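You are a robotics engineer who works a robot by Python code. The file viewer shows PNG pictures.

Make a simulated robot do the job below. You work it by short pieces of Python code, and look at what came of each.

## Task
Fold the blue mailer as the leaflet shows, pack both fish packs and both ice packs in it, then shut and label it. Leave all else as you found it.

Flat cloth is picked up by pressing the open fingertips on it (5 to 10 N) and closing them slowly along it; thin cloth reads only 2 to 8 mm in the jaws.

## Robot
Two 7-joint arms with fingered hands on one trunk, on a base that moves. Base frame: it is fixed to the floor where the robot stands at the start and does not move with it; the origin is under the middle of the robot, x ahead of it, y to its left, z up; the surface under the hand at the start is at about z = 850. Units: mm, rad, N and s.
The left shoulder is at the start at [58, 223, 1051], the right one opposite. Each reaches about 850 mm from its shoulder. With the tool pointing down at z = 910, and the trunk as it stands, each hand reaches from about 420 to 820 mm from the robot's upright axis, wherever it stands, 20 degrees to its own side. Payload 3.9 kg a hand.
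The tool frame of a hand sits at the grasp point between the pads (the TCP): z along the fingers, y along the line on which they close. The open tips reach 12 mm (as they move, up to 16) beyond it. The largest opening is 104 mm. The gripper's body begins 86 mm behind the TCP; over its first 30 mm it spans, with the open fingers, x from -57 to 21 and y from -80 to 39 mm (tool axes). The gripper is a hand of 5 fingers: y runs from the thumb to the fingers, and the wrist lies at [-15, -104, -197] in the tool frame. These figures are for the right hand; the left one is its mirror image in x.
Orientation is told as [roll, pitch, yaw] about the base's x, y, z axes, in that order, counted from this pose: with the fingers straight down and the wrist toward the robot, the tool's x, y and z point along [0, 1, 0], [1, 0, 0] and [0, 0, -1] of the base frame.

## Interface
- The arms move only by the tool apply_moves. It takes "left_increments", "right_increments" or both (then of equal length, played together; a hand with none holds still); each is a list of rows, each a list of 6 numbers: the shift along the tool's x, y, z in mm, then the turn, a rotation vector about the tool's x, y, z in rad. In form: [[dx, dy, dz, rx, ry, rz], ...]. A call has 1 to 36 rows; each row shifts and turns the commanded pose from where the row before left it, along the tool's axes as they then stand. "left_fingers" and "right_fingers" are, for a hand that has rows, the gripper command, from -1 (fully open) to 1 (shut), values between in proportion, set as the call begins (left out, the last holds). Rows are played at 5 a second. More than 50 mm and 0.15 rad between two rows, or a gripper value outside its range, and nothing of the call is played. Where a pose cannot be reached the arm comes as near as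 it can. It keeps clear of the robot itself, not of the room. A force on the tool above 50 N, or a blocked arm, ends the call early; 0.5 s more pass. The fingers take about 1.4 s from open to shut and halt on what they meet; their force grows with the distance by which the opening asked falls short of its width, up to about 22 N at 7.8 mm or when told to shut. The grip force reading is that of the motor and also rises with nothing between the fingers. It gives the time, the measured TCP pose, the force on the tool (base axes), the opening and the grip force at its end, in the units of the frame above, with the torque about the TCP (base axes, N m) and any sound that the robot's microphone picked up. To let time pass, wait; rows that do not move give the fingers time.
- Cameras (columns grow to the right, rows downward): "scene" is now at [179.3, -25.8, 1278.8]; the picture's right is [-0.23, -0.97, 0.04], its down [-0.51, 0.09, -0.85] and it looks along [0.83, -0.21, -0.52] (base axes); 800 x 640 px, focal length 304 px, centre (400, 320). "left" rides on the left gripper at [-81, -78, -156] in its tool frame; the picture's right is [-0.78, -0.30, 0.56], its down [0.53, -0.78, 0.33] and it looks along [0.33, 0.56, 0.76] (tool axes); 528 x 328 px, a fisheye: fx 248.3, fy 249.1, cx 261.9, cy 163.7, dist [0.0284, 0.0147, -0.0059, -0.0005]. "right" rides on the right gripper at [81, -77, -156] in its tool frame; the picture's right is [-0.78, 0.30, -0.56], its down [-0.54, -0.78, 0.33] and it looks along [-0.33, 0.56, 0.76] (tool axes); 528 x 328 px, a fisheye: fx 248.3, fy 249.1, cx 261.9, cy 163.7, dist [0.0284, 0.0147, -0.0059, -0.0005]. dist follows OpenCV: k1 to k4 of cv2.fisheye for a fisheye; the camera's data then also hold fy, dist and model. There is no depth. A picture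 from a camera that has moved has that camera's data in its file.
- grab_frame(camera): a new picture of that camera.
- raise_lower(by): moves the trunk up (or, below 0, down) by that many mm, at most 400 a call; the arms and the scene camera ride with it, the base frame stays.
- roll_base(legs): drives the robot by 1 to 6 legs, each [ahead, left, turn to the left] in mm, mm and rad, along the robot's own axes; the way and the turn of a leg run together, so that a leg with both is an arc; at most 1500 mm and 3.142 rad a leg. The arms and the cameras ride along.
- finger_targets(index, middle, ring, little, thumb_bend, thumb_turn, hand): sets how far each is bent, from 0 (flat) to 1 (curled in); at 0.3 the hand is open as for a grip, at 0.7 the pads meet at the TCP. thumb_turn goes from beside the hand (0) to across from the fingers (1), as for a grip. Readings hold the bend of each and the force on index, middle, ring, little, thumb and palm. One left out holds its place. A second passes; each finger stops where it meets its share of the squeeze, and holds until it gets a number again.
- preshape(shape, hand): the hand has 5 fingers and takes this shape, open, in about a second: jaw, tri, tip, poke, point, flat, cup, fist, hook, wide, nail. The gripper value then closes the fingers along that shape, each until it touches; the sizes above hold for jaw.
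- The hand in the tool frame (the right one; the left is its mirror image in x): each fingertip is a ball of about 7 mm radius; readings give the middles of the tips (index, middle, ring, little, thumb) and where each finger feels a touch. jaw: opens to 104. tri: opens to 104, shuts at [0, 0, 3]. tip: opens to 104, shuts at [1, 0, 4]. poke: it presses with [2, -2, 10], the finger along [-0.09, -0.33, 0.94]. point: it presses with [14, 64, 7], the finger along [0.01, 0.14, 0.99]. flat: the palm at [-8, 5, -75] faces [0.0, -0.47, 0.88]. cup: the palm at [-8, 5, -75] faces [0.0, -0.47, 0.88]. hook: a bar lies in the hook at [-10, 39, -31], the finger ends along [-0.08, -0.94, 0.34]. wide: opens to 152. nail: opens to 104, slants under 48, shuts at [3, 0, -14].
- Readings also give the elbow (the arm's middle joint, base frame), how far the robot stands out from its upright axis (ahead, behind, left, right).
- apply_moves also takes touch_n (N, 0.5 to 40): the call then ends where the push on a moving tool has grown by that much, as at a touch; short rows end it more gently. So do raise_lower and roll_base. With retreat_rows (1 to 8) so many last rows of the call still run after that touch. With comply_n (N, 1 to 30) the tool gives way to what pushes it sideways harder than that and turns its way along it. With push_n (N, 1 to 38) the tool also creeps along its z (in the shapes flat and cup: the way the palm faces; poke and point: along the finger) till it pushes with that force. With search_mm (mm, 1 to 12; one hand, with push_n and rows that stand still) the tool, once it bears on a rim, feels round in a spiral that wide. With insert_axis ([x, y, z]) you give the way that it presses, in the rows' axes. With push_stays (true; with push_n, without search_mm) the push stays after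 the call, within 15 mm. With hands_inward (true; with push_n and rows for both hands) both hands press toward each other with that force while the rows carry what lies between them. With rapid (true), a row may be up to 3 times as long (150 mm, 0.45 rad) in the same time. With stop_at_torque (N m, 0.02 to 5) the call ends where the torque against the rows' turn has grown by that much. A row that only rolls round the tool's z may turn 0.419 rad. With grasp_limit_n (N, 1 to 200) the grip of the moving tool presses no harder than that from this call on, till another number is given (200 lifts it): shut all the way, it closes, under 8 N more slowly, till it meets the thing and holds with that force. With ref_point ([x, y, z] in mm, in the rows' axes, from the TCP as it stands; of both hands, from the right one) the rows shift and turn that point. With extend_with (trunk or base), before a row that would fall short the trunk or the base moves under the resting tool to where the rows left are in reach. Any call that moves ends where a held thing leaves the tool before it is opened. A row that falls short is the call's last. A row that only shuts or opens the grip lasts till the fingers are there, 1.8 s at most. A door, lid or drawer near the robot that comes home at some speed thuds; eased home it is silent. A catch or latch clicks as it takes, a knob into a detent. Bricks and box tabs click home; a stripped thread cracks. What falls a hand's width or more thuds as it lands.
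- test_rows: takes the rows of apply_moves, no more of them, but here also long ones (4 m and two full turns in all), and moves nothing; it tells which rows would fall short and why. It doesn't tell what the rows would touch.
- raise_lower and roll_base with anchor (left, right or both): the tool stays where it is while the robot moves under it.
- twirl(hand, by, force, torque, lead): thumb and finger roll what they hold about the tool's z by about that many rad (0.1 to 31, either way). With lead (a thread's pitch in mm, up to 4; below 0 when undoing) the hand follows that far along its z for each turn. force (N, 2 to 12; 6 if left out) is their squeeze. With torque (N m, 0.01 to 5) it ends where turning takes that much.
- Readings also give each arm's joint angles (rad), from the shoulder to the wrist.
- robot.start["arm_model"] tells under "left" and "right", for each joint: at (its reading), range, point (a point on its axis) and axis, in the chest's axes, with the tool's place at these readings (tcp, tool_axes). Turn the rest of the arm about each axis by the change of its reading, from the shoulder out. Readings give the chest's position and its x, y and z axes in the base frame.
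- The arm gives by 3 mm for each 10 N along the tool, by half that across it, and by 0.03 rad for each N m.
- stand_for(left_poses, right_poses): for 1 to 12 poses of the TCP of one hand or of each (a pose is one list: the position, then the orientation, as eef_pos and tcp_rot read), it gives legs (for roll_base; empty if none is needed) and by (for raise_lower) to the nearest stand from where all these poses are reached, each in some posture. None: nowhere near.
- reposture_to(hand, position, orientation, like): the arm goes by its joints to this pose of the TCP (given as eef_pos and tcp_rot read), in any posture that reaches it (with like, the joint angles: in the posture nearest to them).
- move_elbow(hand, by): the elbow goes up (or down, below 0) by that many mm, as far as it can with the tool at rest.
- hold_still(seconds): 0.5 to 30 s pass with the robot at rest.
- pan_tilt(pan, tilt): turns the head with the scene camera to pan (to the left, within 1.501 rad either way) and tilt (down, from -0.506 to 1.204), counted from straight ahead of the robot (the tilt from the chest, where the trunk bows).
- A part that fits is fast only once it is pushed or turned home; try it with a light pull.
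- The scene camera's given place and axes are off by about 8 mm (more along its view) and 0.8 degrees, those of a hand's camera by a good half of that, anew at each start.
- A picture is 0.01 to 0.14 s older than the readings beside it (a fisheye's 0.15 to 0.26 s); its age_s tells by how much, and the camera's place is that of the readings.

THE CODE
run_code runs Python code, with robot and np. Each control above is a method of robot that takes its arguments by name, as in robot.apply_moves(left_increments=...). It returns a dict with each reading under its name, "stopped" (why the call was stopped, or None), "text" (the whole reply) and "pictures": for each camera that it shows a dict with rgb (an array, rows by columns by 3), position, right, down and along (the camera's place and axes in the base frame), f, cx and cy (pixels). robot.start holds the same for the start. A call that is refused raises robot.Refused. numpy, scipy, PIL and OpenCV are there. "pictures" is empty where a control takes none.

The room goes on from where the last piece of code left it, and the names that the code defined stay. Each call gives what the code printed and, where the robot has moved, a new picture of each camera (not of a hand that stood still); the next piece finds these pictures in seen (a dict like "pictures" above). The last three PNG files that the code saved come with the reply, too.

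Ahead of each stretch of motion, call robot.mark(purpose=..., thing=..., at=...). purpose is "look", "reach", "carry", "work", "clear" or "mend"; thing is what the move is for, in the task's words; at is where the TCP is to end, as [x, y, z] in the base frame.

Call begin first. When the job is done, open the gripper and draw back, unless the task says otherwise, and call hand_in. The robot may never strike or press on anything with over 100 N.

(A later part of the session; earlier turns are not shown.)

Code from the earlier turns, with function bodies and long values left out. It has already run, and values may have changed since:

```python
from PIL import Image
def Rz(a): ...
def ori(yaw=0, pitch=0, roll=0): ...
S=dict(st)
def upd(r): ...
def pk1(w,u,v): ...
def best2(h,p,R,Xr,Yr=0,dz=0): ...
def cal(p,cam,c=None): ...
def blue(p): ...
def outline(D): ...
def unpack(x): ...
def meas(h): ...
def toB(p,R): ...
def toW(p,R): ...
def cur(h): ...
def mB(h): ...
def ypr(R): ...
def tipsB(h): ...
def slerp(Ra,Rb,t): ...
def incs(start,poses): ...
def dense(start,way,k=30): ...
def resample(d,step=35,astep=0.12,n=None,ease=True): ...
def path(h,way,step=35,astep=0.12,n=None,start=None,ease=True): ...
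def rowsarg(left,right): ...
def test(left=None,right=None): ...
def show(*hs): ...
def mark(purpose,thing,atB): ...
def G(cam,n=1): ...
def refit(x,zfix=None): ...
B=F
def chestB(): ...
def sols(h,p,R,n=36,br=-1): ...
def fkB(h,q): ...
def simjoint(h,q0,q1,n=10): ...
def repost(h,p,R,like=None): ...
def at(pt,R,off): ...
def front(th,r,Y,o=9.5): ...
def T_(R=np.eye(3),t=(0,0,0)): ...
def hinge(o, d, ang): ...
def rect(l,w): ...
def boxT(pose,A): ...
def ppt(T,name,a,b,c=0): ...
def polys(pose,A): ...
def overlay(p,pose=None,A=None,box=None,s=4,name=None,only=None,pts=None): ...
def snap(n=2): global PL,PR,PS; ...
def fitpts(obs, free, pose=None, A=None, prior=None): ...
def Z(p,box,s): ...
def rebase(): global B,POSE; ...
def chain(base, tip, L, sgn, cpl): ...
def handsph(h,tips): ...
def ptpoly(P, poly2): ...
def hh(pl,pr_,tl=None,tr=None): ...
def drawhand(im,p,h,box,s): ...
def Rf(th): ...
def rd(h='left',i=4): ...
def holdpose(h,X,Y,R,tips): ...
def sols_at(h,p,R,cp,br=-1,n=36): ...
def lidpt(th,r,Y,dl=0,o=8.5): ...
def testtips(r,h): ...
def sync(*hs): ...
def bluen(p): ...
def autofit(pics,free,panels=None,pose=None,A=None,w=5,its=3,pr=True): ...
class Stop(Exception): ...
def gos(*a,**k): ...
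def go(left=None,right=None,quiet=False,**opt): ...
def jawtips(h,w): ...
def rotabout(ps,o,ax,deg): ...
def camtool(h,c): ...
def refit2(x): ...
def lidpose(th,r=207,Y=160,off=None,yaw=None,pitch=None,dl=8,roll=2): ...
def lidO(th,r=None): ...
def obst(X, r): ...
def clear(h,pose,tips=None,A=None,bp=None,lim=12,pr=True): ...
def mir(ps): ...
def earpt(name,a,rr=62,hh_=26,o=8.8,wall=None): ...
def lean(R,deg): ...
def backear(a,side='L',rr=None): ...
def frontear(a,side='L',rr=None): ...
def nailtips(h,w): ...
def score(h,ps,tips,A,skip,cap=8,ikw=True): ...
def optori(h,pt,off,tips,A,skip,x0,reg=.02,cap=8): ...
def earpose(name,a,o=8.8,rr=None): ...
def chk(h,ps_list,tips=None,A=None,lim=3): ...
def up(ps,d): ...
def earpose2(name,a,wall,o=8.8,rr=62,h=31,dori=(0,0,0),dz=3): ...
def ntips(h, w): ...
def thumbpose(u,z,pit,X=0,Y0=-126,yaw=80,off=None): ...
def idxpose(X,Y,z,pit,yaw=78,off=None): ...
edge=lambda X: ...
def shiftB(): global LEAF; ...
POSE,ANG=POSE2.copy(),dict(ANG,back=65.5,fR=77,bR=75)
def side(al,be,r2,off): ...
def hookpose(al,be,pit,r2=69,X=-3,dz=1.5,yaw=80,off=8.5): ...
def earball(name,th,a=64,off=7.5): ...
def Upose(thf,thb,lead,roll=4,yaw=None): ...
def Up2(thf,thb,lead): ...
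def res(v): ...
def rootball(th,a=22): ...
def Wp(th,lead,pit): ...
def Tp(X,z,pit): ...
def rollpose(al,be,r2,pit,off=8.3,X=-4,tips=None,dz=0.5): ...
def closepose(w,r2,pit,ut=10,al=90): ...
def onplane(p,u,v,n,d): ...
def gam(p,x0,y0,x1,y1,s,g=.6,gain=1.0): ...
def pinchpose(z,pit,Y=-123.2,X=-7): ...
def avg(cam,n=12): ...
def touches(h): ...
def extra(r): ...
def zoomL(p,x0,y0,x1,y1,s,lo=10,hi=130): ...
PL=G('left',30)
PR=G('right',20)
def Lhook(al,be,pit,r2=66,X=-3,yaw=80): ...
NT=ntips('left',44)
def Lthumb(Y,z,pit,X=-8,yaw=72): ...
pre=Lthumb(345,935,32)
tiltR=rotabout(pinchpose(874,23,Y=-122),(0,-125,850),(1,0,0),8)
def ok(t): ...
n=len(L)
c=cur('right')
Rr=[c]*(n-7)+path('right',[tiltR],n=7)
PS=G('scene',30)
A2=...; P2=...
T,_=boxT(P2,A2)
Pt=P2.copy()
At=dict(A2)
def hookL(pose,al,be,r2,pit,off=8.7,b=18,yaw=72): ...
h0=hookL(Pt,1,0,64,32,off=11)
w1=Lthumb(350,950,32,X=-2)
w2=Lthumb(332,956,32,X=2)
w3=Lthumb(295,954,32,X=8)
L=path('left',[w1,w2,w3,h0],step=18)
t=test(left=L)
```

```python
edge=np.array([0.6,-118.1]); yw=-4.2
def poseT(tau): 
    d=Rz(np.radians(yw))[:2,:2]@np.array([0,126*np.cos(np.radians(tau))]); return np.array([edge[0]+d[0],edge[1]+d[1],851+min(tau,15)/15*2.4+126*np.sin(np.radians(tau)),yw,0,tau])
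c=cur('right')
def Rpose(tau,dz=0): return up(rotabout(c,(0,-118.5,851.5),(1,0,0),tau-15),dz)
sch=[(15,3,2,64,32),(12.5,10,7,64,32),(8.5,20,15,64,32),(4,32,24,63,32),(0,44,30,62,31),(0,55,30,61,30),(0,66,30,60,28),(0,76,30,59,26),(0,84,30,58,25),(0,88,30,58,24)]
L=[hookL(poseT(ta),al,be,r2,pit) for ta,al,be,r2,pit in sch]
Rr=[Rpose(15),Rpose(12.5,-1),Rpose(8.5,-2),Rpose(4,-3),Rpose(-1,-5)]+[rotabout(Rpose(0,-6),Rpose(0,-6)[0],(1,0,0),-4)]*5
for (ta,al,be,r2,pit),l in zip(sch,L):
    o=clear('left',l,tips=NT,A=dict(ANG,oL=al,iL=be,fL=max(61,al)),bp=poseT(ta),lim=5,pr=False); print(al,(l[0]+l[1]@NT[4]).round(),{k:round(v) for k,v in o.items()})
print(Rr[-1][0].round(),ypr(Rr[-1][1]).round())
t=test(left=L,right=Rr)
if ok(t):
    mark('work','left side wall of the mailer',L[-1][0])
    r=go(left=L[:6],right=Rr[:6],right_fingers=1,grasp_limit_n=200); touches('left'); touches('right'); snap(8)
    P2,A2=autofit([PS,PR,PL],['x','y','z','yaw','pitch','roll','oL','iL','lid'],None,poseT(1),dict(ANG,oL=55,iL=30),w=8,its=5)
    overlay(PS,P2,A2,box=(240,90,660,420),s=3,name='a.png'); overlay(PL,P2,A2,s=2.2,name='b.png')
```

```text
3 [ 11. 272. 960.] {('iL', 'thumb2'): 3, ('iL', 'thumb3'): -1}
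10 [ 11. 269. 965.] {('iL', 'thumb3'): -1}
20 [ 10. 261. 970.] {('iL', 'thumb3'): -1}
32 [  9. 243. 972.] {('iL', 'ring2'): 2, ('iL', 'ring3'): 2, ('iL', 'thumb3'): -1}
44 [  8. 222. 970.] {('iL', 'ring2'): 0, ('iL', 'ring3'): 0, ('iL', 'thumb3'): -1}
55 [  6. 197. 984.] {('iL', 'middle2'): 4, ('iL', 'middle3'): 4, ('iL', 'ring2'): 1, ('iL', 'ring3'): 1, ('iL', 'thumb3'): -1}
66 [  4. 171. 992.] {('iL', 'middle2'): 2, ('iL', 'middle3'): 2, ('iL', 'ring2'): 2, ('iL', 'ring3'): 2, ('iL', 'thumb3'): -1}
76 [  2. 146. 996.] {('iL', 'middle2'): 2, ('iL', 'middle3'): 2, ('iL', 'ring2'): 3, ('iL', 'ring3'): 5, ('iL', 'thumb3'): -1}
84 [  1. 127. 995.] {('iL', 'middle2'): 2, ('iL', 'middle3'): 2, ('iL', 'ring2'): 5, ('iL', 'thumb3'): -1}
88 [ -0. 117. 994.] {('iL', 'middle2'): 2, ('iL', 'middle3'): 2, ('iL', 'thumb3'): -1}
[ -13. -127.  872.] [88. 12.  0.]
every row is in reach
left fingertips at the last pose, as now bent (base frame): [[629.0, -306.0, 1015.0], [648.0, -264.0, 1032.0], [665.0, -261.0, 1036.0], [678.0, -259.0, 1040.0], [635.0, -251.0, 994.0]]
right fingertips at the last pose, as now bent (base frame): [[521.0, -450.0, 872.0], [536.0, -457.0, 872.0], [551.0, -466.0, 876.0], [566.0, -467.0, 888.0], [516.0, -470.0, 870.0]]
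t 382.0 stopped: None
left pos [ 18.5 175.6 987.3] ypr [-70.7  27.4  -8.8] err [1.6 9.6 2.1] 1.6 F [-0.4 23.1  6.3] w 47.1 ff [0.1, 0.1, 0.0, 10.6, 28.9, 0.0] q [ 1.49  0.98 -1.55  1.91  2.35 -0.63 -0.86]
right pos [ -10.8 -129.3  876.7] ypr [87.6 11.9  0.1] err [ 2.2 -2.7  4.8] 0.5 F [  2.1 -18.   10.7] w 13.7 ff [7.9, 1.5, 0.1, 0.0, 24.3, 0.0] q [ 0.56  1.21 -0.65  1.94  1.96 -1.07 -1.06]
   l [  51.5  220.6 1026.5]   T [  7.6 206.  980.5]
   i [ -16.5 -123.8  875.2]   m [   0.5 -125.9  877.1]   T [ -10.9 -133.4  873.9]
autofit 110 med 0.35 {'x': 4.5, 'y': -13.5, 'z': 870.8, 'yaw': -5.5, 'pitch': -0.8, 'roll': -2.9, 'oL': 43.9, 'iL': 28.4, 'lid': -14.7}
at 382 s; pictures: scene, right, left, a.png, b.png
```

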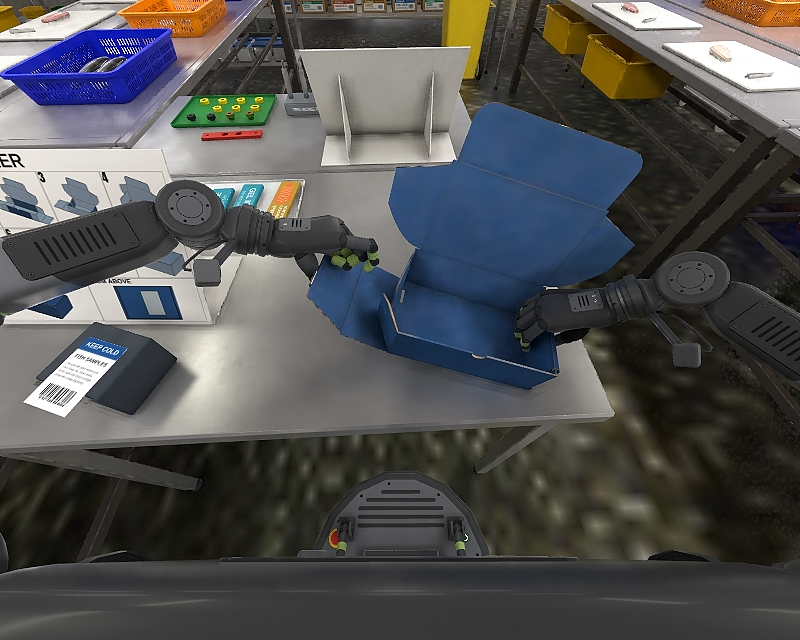

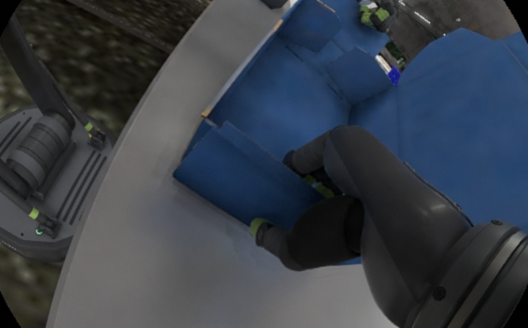

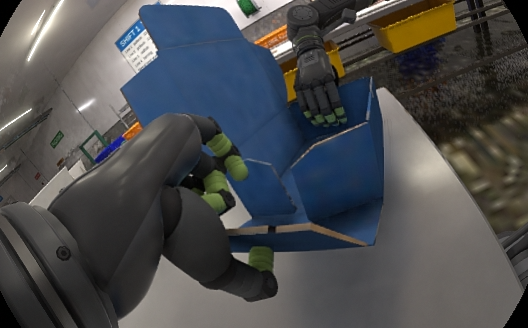

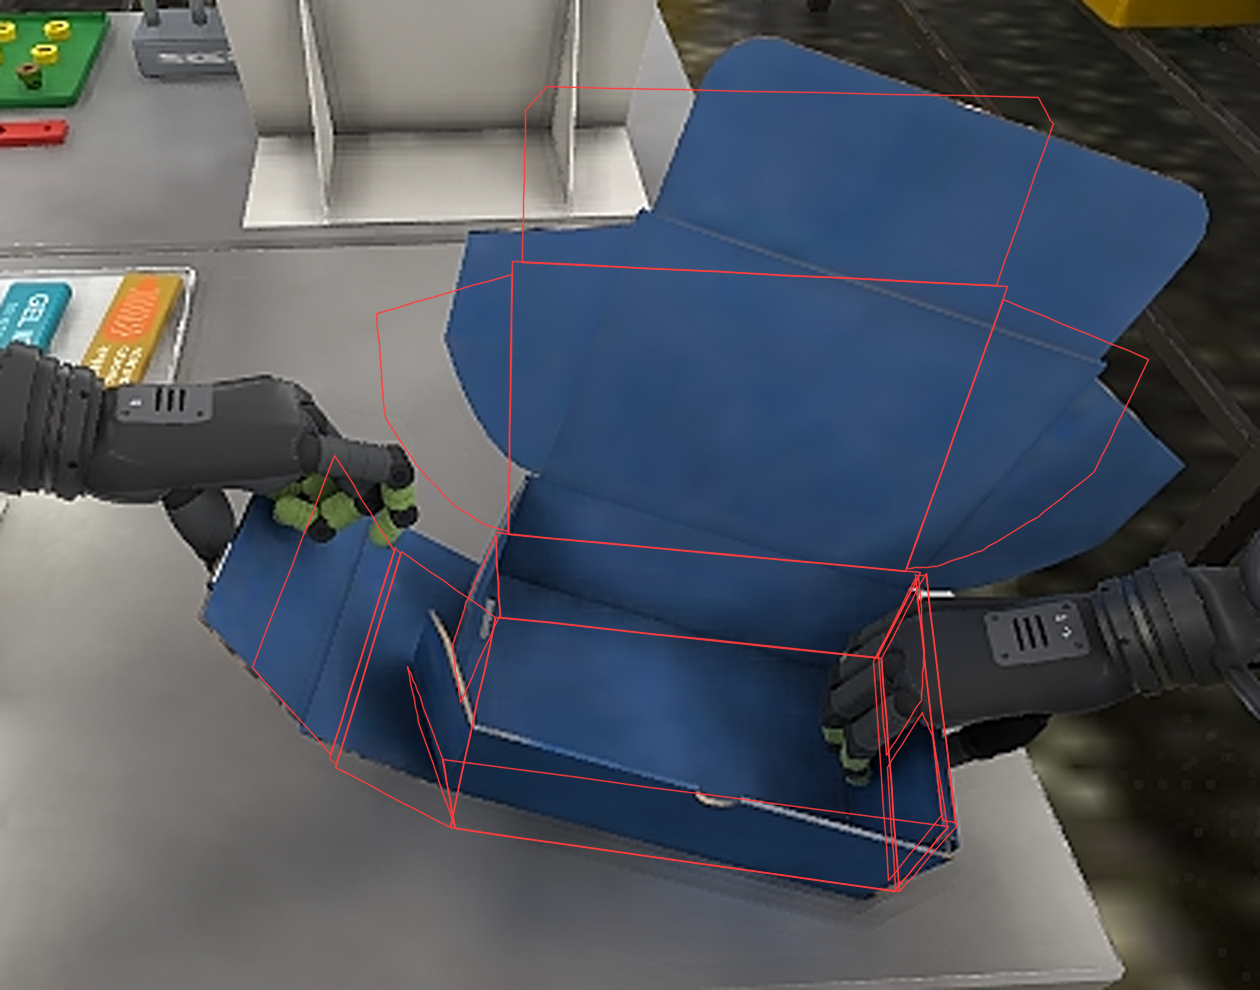

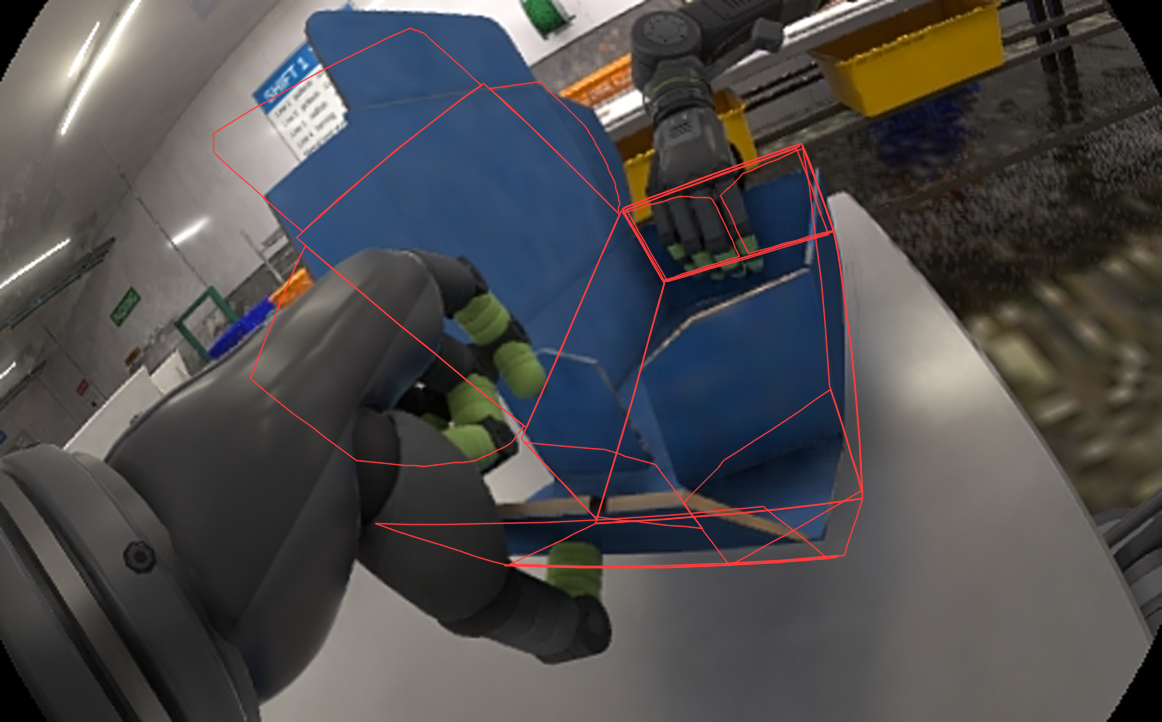

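```python
P0=poseT(14)+np.array([0,-12,0,0,0,0])
obs=[(PS,240+203/3,90+622/3,'iL',80,75),(PS,240+302/3,90+732/3,'oL',82,80),(PS,240+472/3,90+725/3,'front',81,-123),(PS,240+950/3,90+857/3,'front',81,123),(PS,240+868/3,90+897/3,'base',-80,-126),(PS,240+1185/3,90+467/3,'dR',72,127),(PS,240+468/3,90+233/3,'dL',72,-127),(PS,240+640/3,90+210/3,'lid',156,115),
     (PL,680/2.2,497/2.2,'iL',80,75),(PL,820/2.2,540/2.2,'oL',82,80),(PL,812/2.2,270/2.2,'front',81,-123),(PL,845/2.2,440/2.2,'base',-80,126)]
P1,A1=fitpts(obs,['x','y','z','yaw','pitch','roll','oL','iL','lid'],P0,dict(ANG,oL=20,iL=30))
P2,A2=autofit([PS,PR,PL],['x','y','z','yaw','pitch','roll','oL','iL','lid','tuck'],None,P1,A1,w=4,its=3)
overlay(PS,P2,A2,box=(240,90,660,420),s=3,name='a.png'); overlay(PL,P2,A2,s=2.2,name='b.png')
T,_=boxT(P2,A2); print('end',ppt(T,'iL',80,0).round(1),'spine',ppt(T,'oL',82,0).round(1),[ppt(T,'base',a,b).round(1) for a,b in[(-80,-126),(80,-126),(-80,126),(80,126)]])
clear('left',mB('left'),A=A2,bp=P2); clear('right',mB('right'),A=A2,bp=P2); print(tipsB('left').round(1),(np.array(S['left_wrist_torque'])@B.R).round(2),(np.array(S['right_wrist_torque'])@B.R).round(2))
```

```text
{'x': 2.4, 'y': -5.3, 'z': 880.6, 'yaw': -5.8, 'pitch': 1.0, 'roll': 12.8, 'oL': 18.1, 'iL': 34.5, 'lid': -8.6} res [2.1 0.7 2.4 1.3 4.3 2.4 1.6 1.  2.2 2.  7.  3.5]
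autofit 177 med 0.44 {'x': 5.2, 'y': -4.8, 'z': 882.4, 'yaw': -4.7, 'pitch': 2.4, 'roll': 13.4, 'oL': 13.8, 'iL': 40.8, 'lid': -3.3, 'tuck': 0.3}
end [  30.1  223.5 1027.5] spine [ 24.  189.9 948.9] [array([ -85.8, -120.3,  856.6]), array([  73.5, -133.4,  849.8]), array([-63.2, 123.9, 914.9]), array([ 96.1, 110.7, 908.1])]
   left iL/thenar:-6, iL/thumb3:-4, iL/little3:-2, iL/ring3:-1, iL/little2:1, iL/ring2:6, iL/thumb2:9, iL/middle3:10
   right oR/thumb3:-4, iR/index3:-2, iR/middle3:-1, fR/thumb3:-1, iR/ring3:0, fR/index3:1, bR/middle3:2, sR/thenar:2, oR/thenar:2
[[  25.6  157.4 1013.5]
 [  25.4  203.5 1025.9]
 [  39.8  214.8 1028.6]
 [  50.9  220.7 1033.6]
 [  10.7  212.9  981.7]] [ 0.8  -0.21 -0.59] [-0.05  0.04 -0.04]
at 382 s; pictures: a.png, b.png
```

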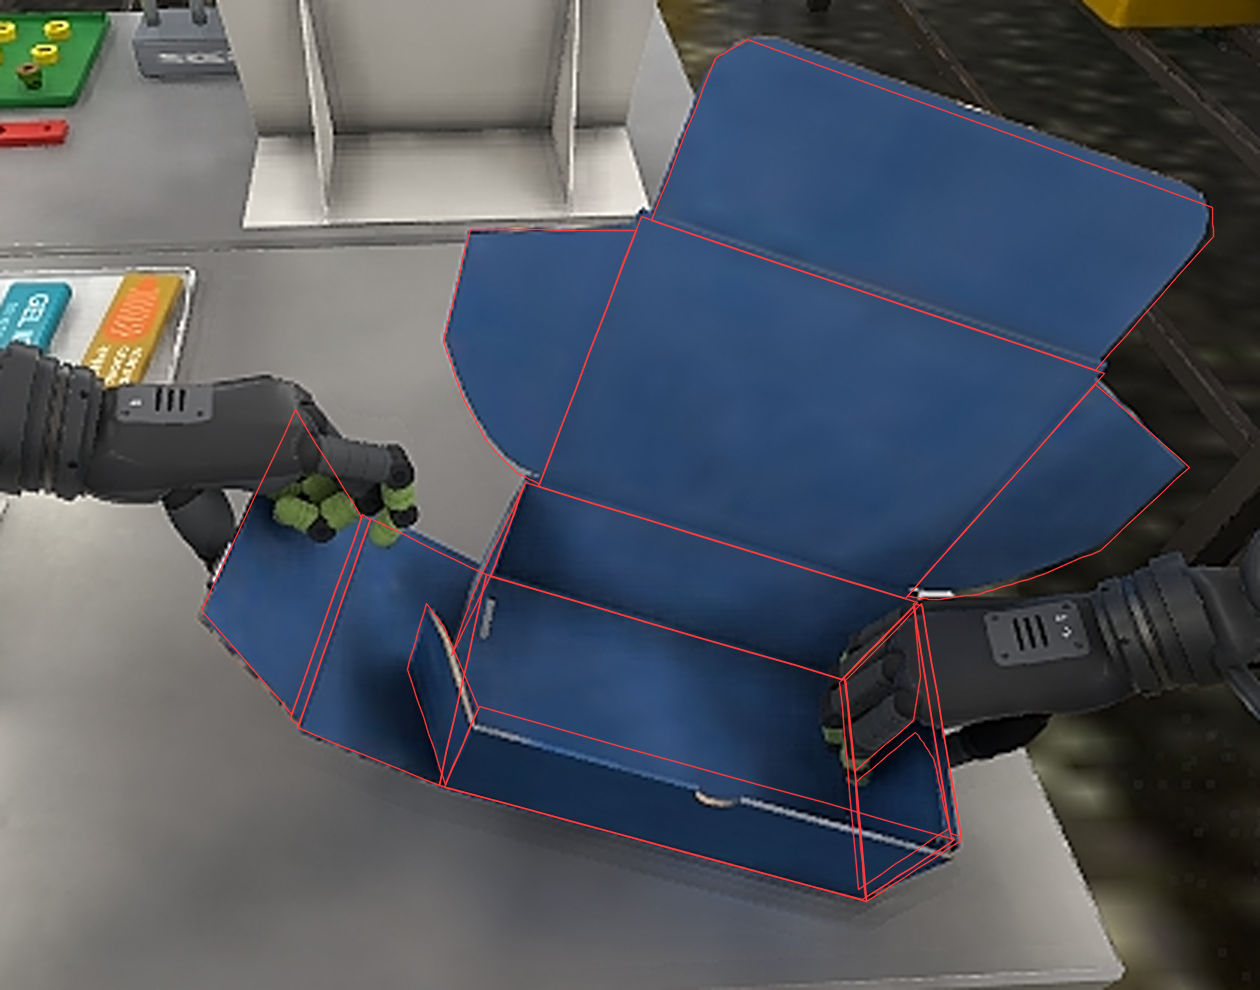

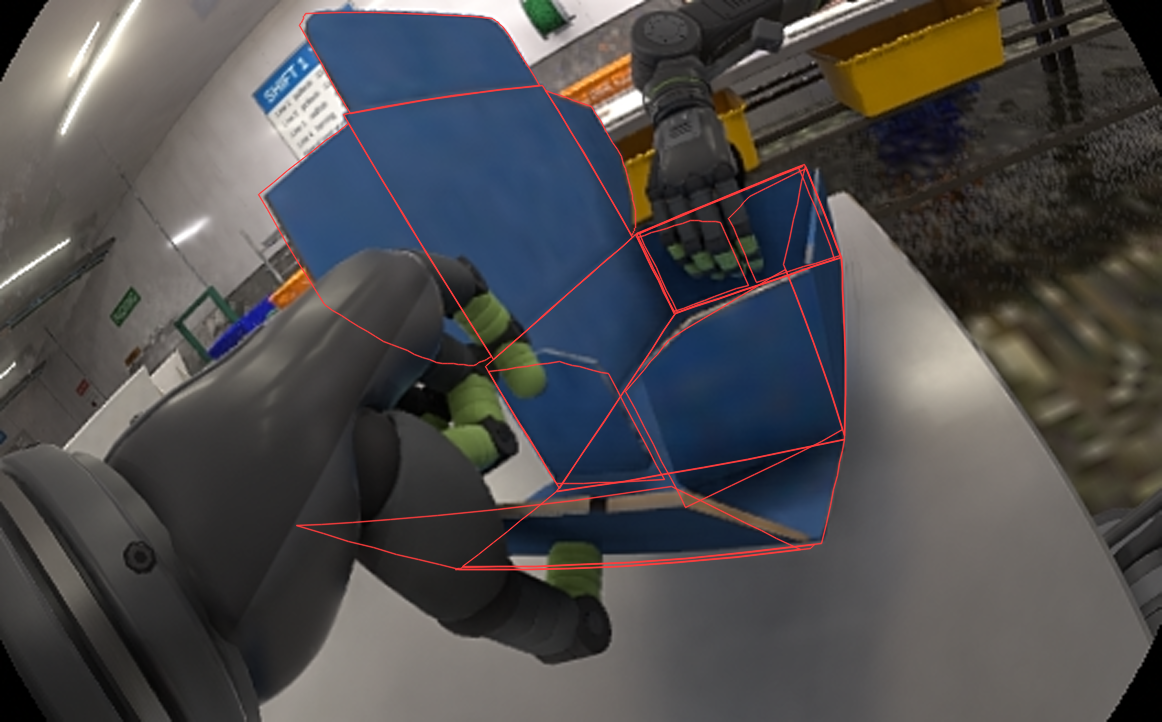

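```python
Pq=np.array([7,-1,882.4,-4.5,1.5,13.4]); Aq=dict(ANG,oL=1,iL=6,front=86,back=87,lid=-3)
def earL(pose,A,th,r,h,off,pit,yaw):
    T,_=boxT(pose,dict(A,fL=th)); M=T['fL']; p=M[:3,:3]@np.array([r,h,-off])+M[:3,3]
    return Lthumb(p[1],p[2],pit,X=p[0],yaw=yaw)
e0=earL(Pq,Aq,61,58,50,20,36,68); print((e0[0]+e0[1]@NT[4]).round(), e0[0].round())
way=[Lthumb(235,972,31,X=9),Lthumb(265,958,32,X=10),Lthumb(296,960,32,X=8),Lthumb(298,992,32,X=2),Lthumb(255,1020,34,X=-15,yaw=70),up(e0,42)]
LL=path('left',way,step=24)
for i,l in enumerate(LL):
    o=clear('left',l,tips=NT,A=Aq,bp=Pq,lim=6,pr=False); print(i,(l[0]+l[1]@NT[4]).round(),{k:round(v) for k,v in o.items()})
for th,pit,yaw,off in [(61,36,68,20),(61,36,68,8.7),(80,38,74,8.7),(100,40,82,8.7),(120,42,88,8.7),(137,44,92,8.7)]:
    l=earL(Pq,Aq,th,58,50,off,pit,yaw); print(th,(l[0]+l[1]@NT[4]).round(),end=''); clear('left',l,tips=NT,A=dict(Aq,fL=th),bp=Pq,lim=10)
t=test(left=LL)
if ok(t):
    mark('mend','left front ear of the mailer',LL[-1][0])
    r=go(left=LL,left_fingers=1-44/52); show('right'); snap(8)
    P2,A2=autofit([PS,PR,PL],['x','y','z','yaw','pitch','roll','oL','iL','lid','tuck','front'],None,Pq,Aq,w=6,its=4)
    overlay(PS,P2,A2,box=(240,90,660,420),s=3,name='a.png'); overlay(PL,P2,A2,s=2.2,name='b.png')
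```

```text
[-21. 153. 974.] [ -8. 123. 978.]
0 [  7. 209. 980.] {}
1 [  9. 231. 973.] {('iL', 'thumb2'): 4, ('iL', 'thumb3'): 4}
2 [ 10. 253. 964.] {('iL', 'thumb2'): -9, ('iL', 'thumb3'): -9}
3 [  9. 275. 959.] {('iL', 'thumb2'): 4, ('iL', 'thumb3'): -9}
4 [  7. 296. 963.] {('iL', 'thumb3'): 4}
5 [  3. 298. 986.] {}
6 [  -3.  284. 1001.] {}
7 [ -11.  265. 1013.] {}
8 [ -10.  246. 1019.] {}
9 [   3.  226. 1018.] {}
10 [  15.  206. 1017.] {}
11 [  21.  195. 1016.] {}
61 [-21. 153. 974.]   left fL/middle2:7, fL/middle3:7, fL/thumb3:10
61 [-17. 143. 972.]   left fL/thumb3:-1, fL/middle2:9, fL/middle3:9
80 [ -9. 126. 968.]   left fL/thumb3:-1, fL/middle2:10, fL/middle3:10
100 [ -8. 106. 964.]   left fL/thumb3:-1, bL/little2:10, bL/little3:10
120 [-13.  87. 959.]   left fL/thumb3:-1, fL/thumb2:9
137 [-23.  73. 955.]   left fL/thumb3:-1, fL/thumb2:7
every row is in reach
left fingertips at the last pose, as now bent (base frame): [[688.0, -238.0, 1047.0], [706.0, -194.0, 1053.0], [723.0, -189.0, 1055.0], [735.0, -186.0, 1058.0], [691.0, -185.0, 1010.0]]
t 384.9 stopped: None
left pos [  34.   164.5 1018.8] ypr [-63.3  33.2 -15. ] err [ 0.  -0.5 -1.2] 0.4 F [-0.6  1.   0.1] w 44.1 ff [0.2, 0.0, 0.0, 0.0, 0.0, 0.0] q [ 1.42  0.97 -1.44  1.88  2.42 -0.6  -0.82]
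right pos [ -12.9 -122.9  875.5] ypr [88.2 12.3  0.3] err [0.2 3.6 3.6] 0.4 F [-0.1  2.8  8.5] w 12.7 ff [11.8, 5.7, 2.8, 0.5, 18.0, 0.2] q [ 0.56  1.2  -0.66  1.95  1.95 -1.07 -1.06]
autofit 88 med 0.26 {'x': 7.1, 'y': 8.1, 'z': 876.3, 'yaw': -5.5, 'pitch': -4.3, 'roll': 18.0, 'oL': -4.8, 'iL': -5.0, 'lid': -9.0, 'tuck': -10.0, 'front': 89.7}
at 385 s; pictures: scene, right, left, a.png, b.png
```

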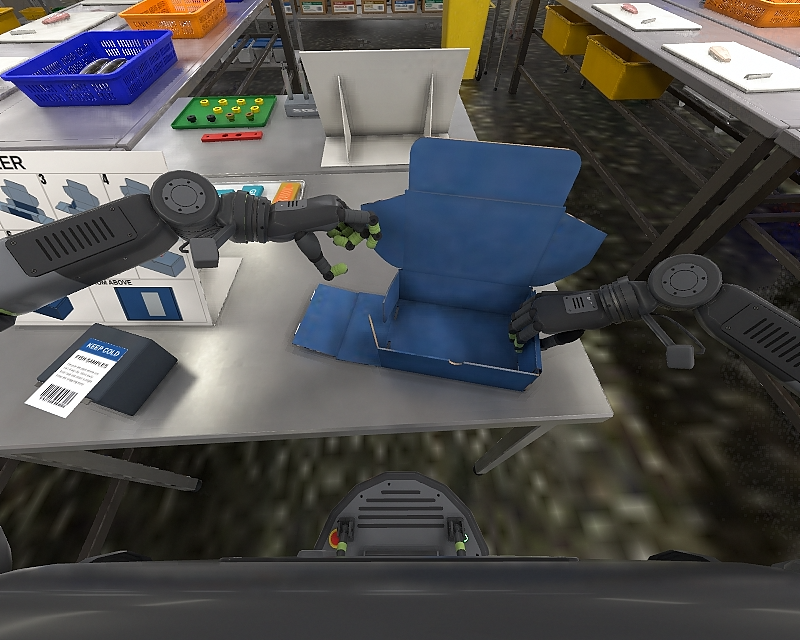

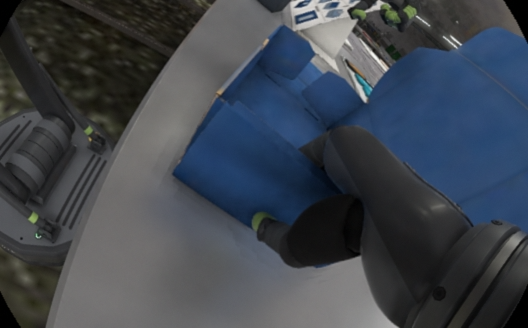

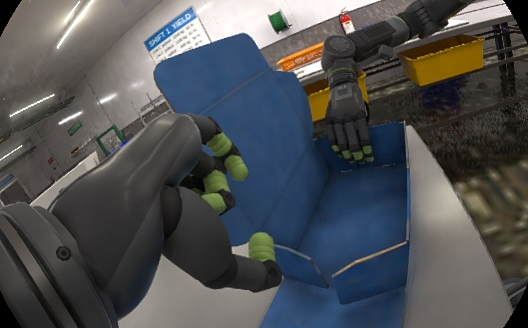

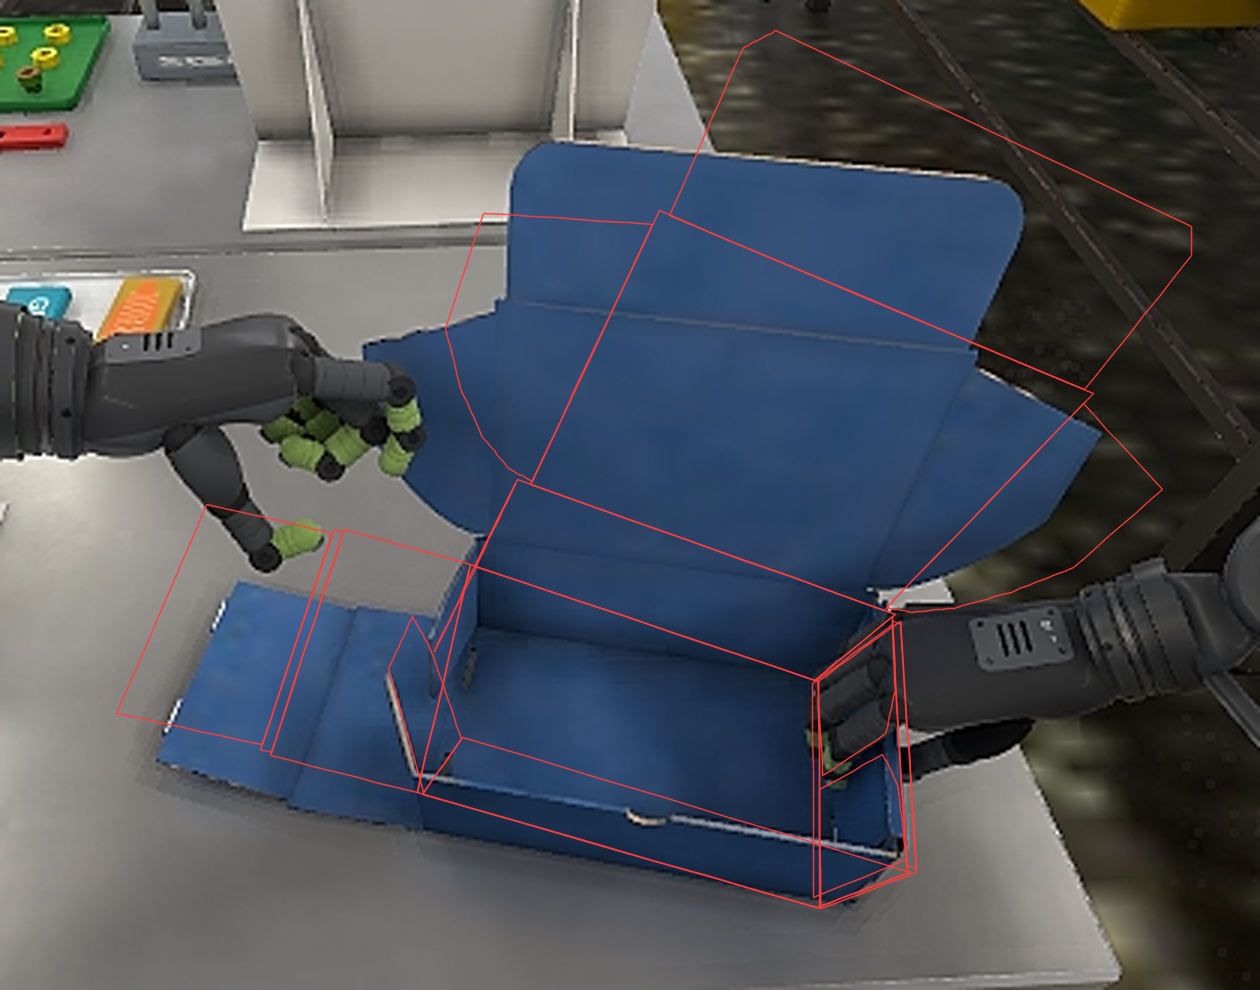

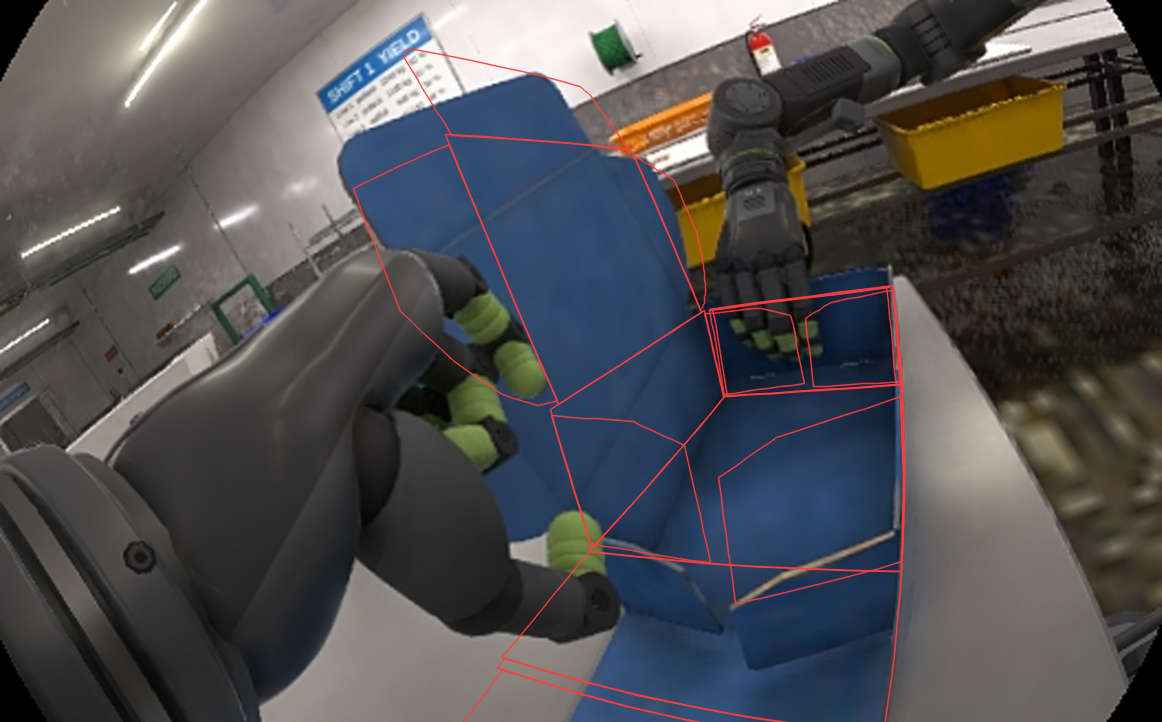

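```python
P0=np.array([6,5,851.2,-4.5,0,0.])
obs=[(PS,240+160/3,90+762/3,'iL',80,75),(PS,240+238/3,90+582/3,'iL',80,-75),(PS,240+288/3,90+805/3,'oL',82,80),(PS,240+415/3,90+775/3,'front',81,-123),(PS,240+900/3,90+855/3,'front',81,123),(PS,240+422/3,90+828/3,'base',-80,126),(PS,240+1102/3,90+435/3,'dR',72,127),(PS,240+362/3,90+345/3,'dL',72,-127),(PS,240+497/3,90+300/3,'lid',156,115),(PS,240+390/3,90+675/3,'fL',76,64),
     (PL,732/2.2,608/2.2,'fL',76,64),(PL,750/2.2,668/2.2,'fL',76,4),(PL,896/2.2,533/2.2,'front',81,-123),(PL,893/2.2,632/2.2,'base',-80,126),(PL,722/2.2,632/2.2,'bL',76,-4),(PL,682/2.2,565/2.2,'bL',76,-64)]
P1,A1=fitpts(obs,['x','y','yaw','oL','iL','lid','front','back','fL','bL'],P0,dict(ANG,oL=2,iL=20,front=86,back=87))
P2,A2=autofit([PS,PR,PL],['x','y','yaw','oL','iL','lid','tuck'],None,P1,A1,w=4,its=3)
overlay(PS,P2,A2,box=(240,90,660,420),s=3,name='a.png'); overlay(PL,P2,A2,s=2.2,name='b.png')
T,_=boxT(P2,A2); print('end',ppt(T,'iL',80,0).round(1),'spine',ppt(T,'oL',82,0).round(1)); touches('right')
Image.fromarray(zoomL(PL,315,110,420,190,10,5,130)).save('c.png')
```

```text
{'x': 9.6, 'y': 1.7, 'yaw': -5.9, 'oL': 2.4, 'iL': 7.0, 'lid': 6.1, 'front': 84.6, 'back': 82.7, 'fL': 65.6, 'bL': 81.2} res [0.4 0.6 1.8 1.2 0.5 0.8 2.5 0.6 2.3 1.5 0.7 0.9 1.8 2.8 2.5 1. ]
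autofit 178 med 0.66 {'x': 8.4, 'y': 2.2, 'yaw': -5.6, 'oL': 5.4, 'iL': 3.4, 'lid': 4.5, 'tuck': -3.4}
end [ 37.  293.4 871.9] spine [ 28.7 208.8 858.9]
   i [ -17.2 -111.6  876.3]   m [  -2.3 -113.5  875.4]   r [  14.9 -116.2  879. ]   T [ -11.8 -122.2  874. ]
at 385 s; pictures: a.png, b.png, c.png
```

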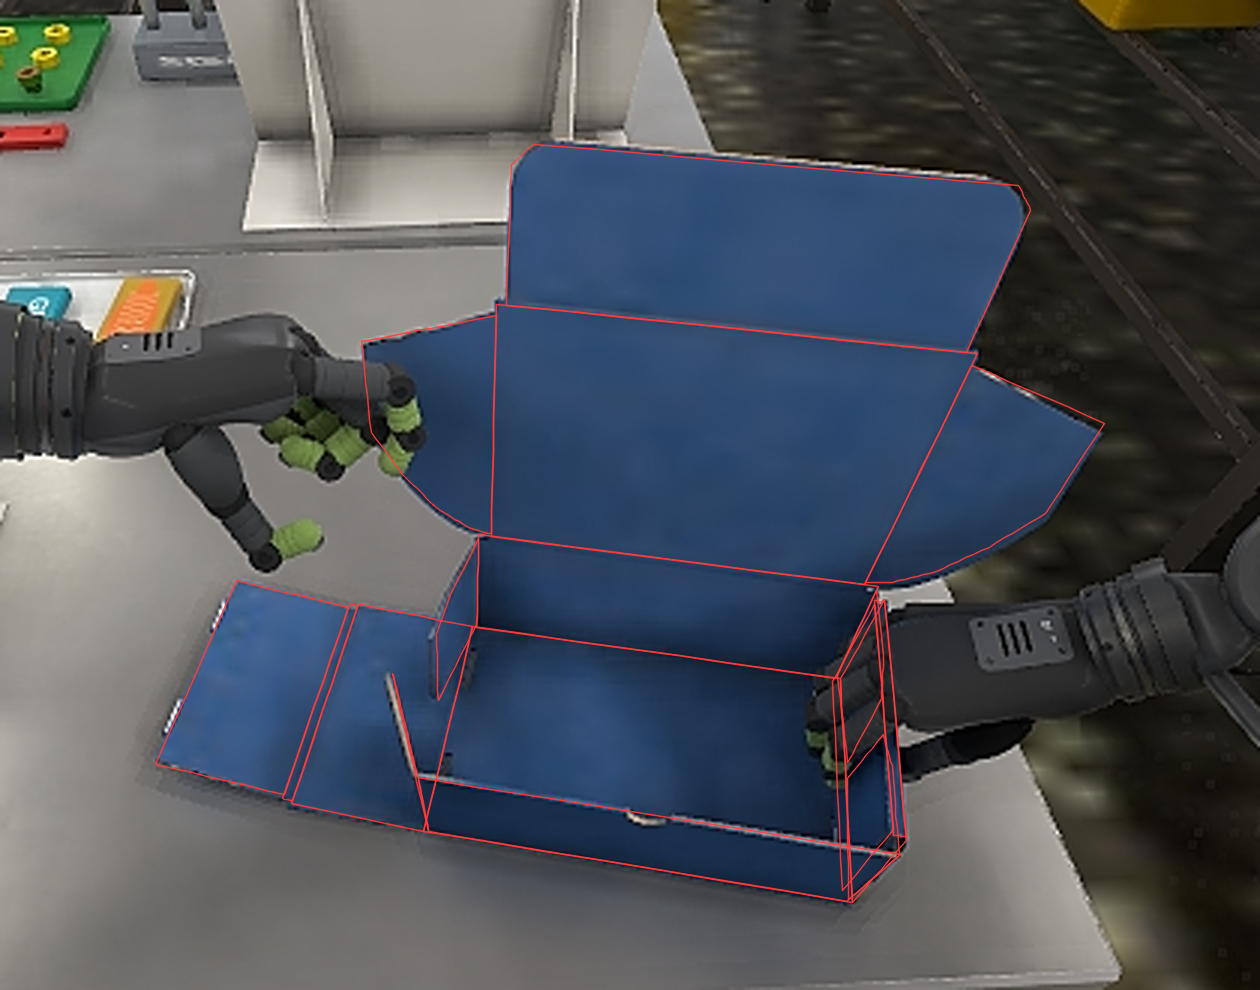

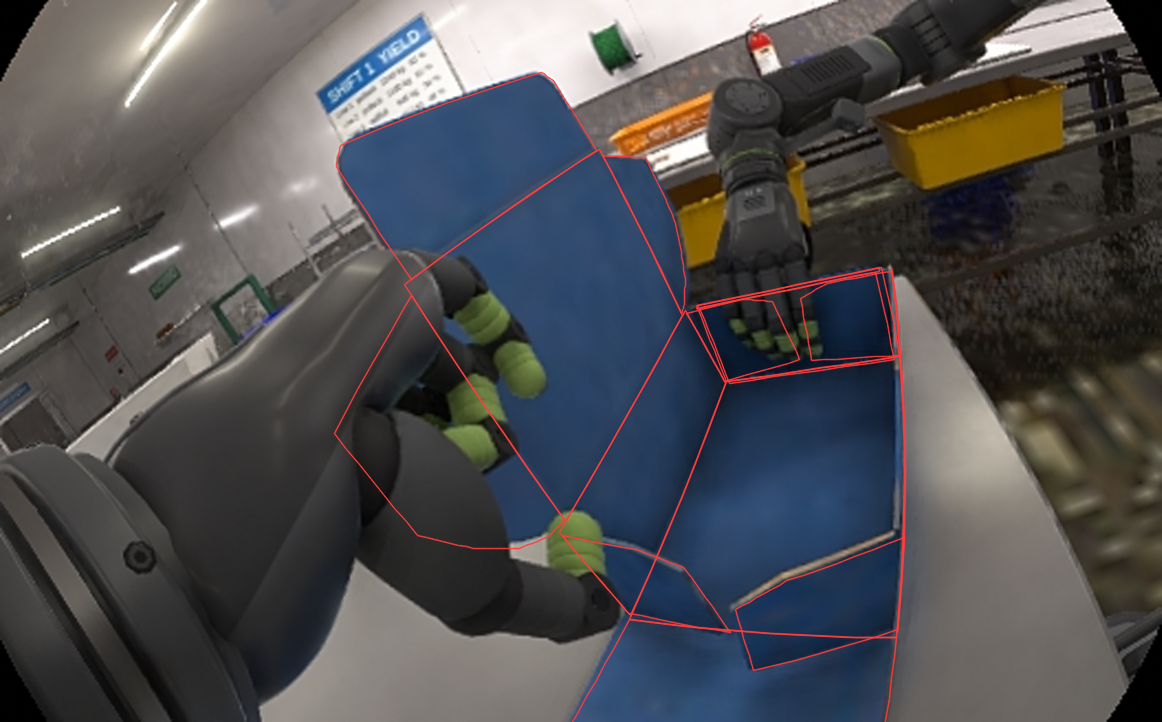

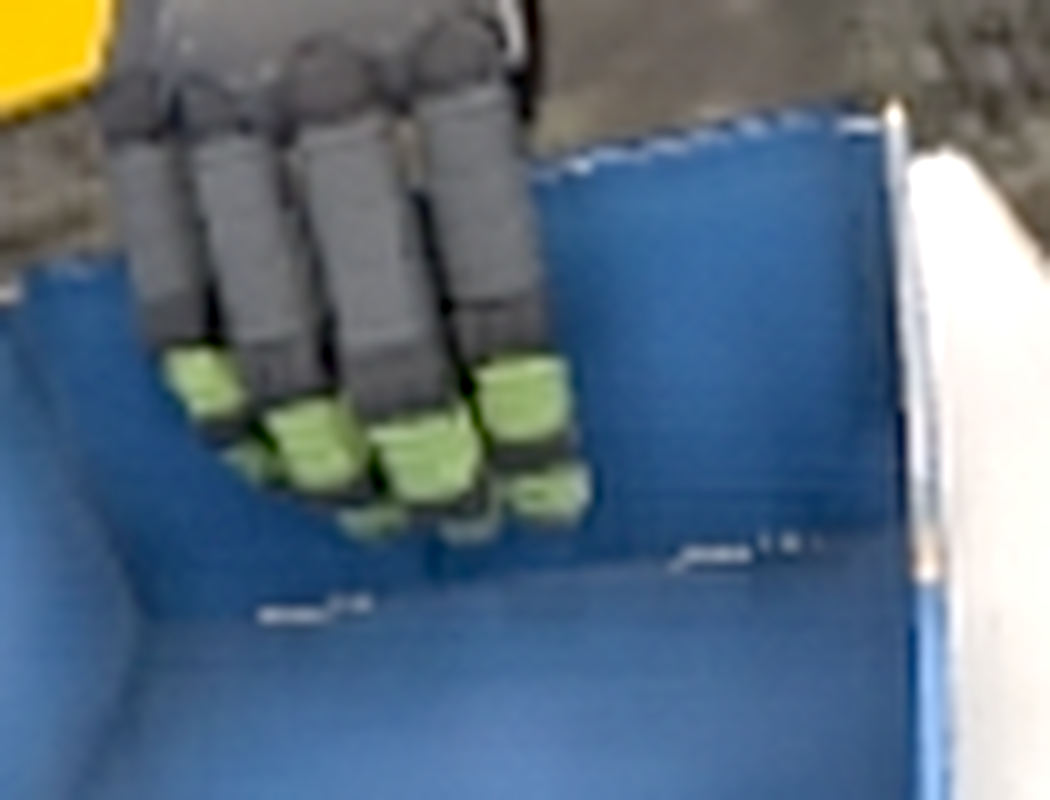

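```python
POSE=np.array([9,2,851.2,-5.7,0,0.]); ANG.update(A2); ANG.update(oL=4,iL=5); rebase()
seq=[(66,22,36,70),(66,9,36,72),(80,8.7,37,76),(95,8.7,38,81),(110,8.7,39,86),(125,8.7,40,90),(140,8.7,41,94)]
E=[earL(POSE,ANG,th,58-(th-66)*.04,52,off,pit,yaw) for th,off,pit,yaw in seq]
for (th,*_),l in zip(seq,E): print(th,(l[0]+l[1]@NT[4]).round(),end=''); clear('left',l,tips=NT,A=dict(ANG,fL=th),lim=10)
L1=path('left',[up(E[0],45),E[0]],step=30); chk('left',L1,tips=NT,lim=5)
L=L1+E[1:]+[E[-1]]
t=test(left=L)
if ok(t):
    mark('work','left front ear of the mailer',E[-1][0])
    r=go(left=L); touches('left'); show('right'); snap(8)
    overlay(PS,A=dict(ANG,fL=140),box=(280,200,580,420),s=4,name='a.png'); overlay(PL,A=dict(ANG,fL=140),s=2.2,name='b.png')
```

```text
B [ 593.56 -358.6     0.  ] -30.782980038080236
66 [-41. 167. 907.]   left fL/middle2:5, fL/middle3:5
66 [-36. 155. 908.]   left fL/thumb3:-1
80 [-30. 142. 908.]   left fL/thumb3:-1, bL/ring2:9, bL/ring3:9
95 [-28. 127. 908.]   left fL/thumb3:-1
110 [-29. 112. 908.]   left fL/thumb3:-1
125 [-35.  98. 908.]   left fL/thumb3:-1
140 [-43.  86. 907.]   left fL/thumb3:-1, fL/thumb2:10
every row is in reach
left fingertips at the last pose, as now bent (base frame): [[575.0, -300.0, 945.0], [609.0, -266.0, 949.0], [627.0, -268.0, 954.0], [639.0, -271.0, 958.0], [602.0, -263.0, 907.0]]
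t 388.0 stopped: None
left pos [-44.5  51.3 915.8] ypr [-95.2  41.2   3.6] err [-1.3 -3.   0.1] 0.4 F [0.6 0.4 0.2] w 44.3 ff [0.0, 0.0, 0.1, 0.0, 0.6, 0.0] q [ 1.03  0.65 -1.3   1.75  2.4  -0.77 -1.44]
   T [-49.8  75.4 905.1]
right pos [  -7.  -128.   875.1] ypr [93.6 12.4  0.3] err [2.1 2.1 3.2] 0.5 F [-0.5  3.1  8.9] w 13.4 ff [13.9, 5.6, 2.4, 0.7, 20.0, 0.0] q [ 0.55  1.2  -0.66  1.95  1.95 -1.06 -1.06]
at 388 s; pictures: scene, left, a.png, b.png
```

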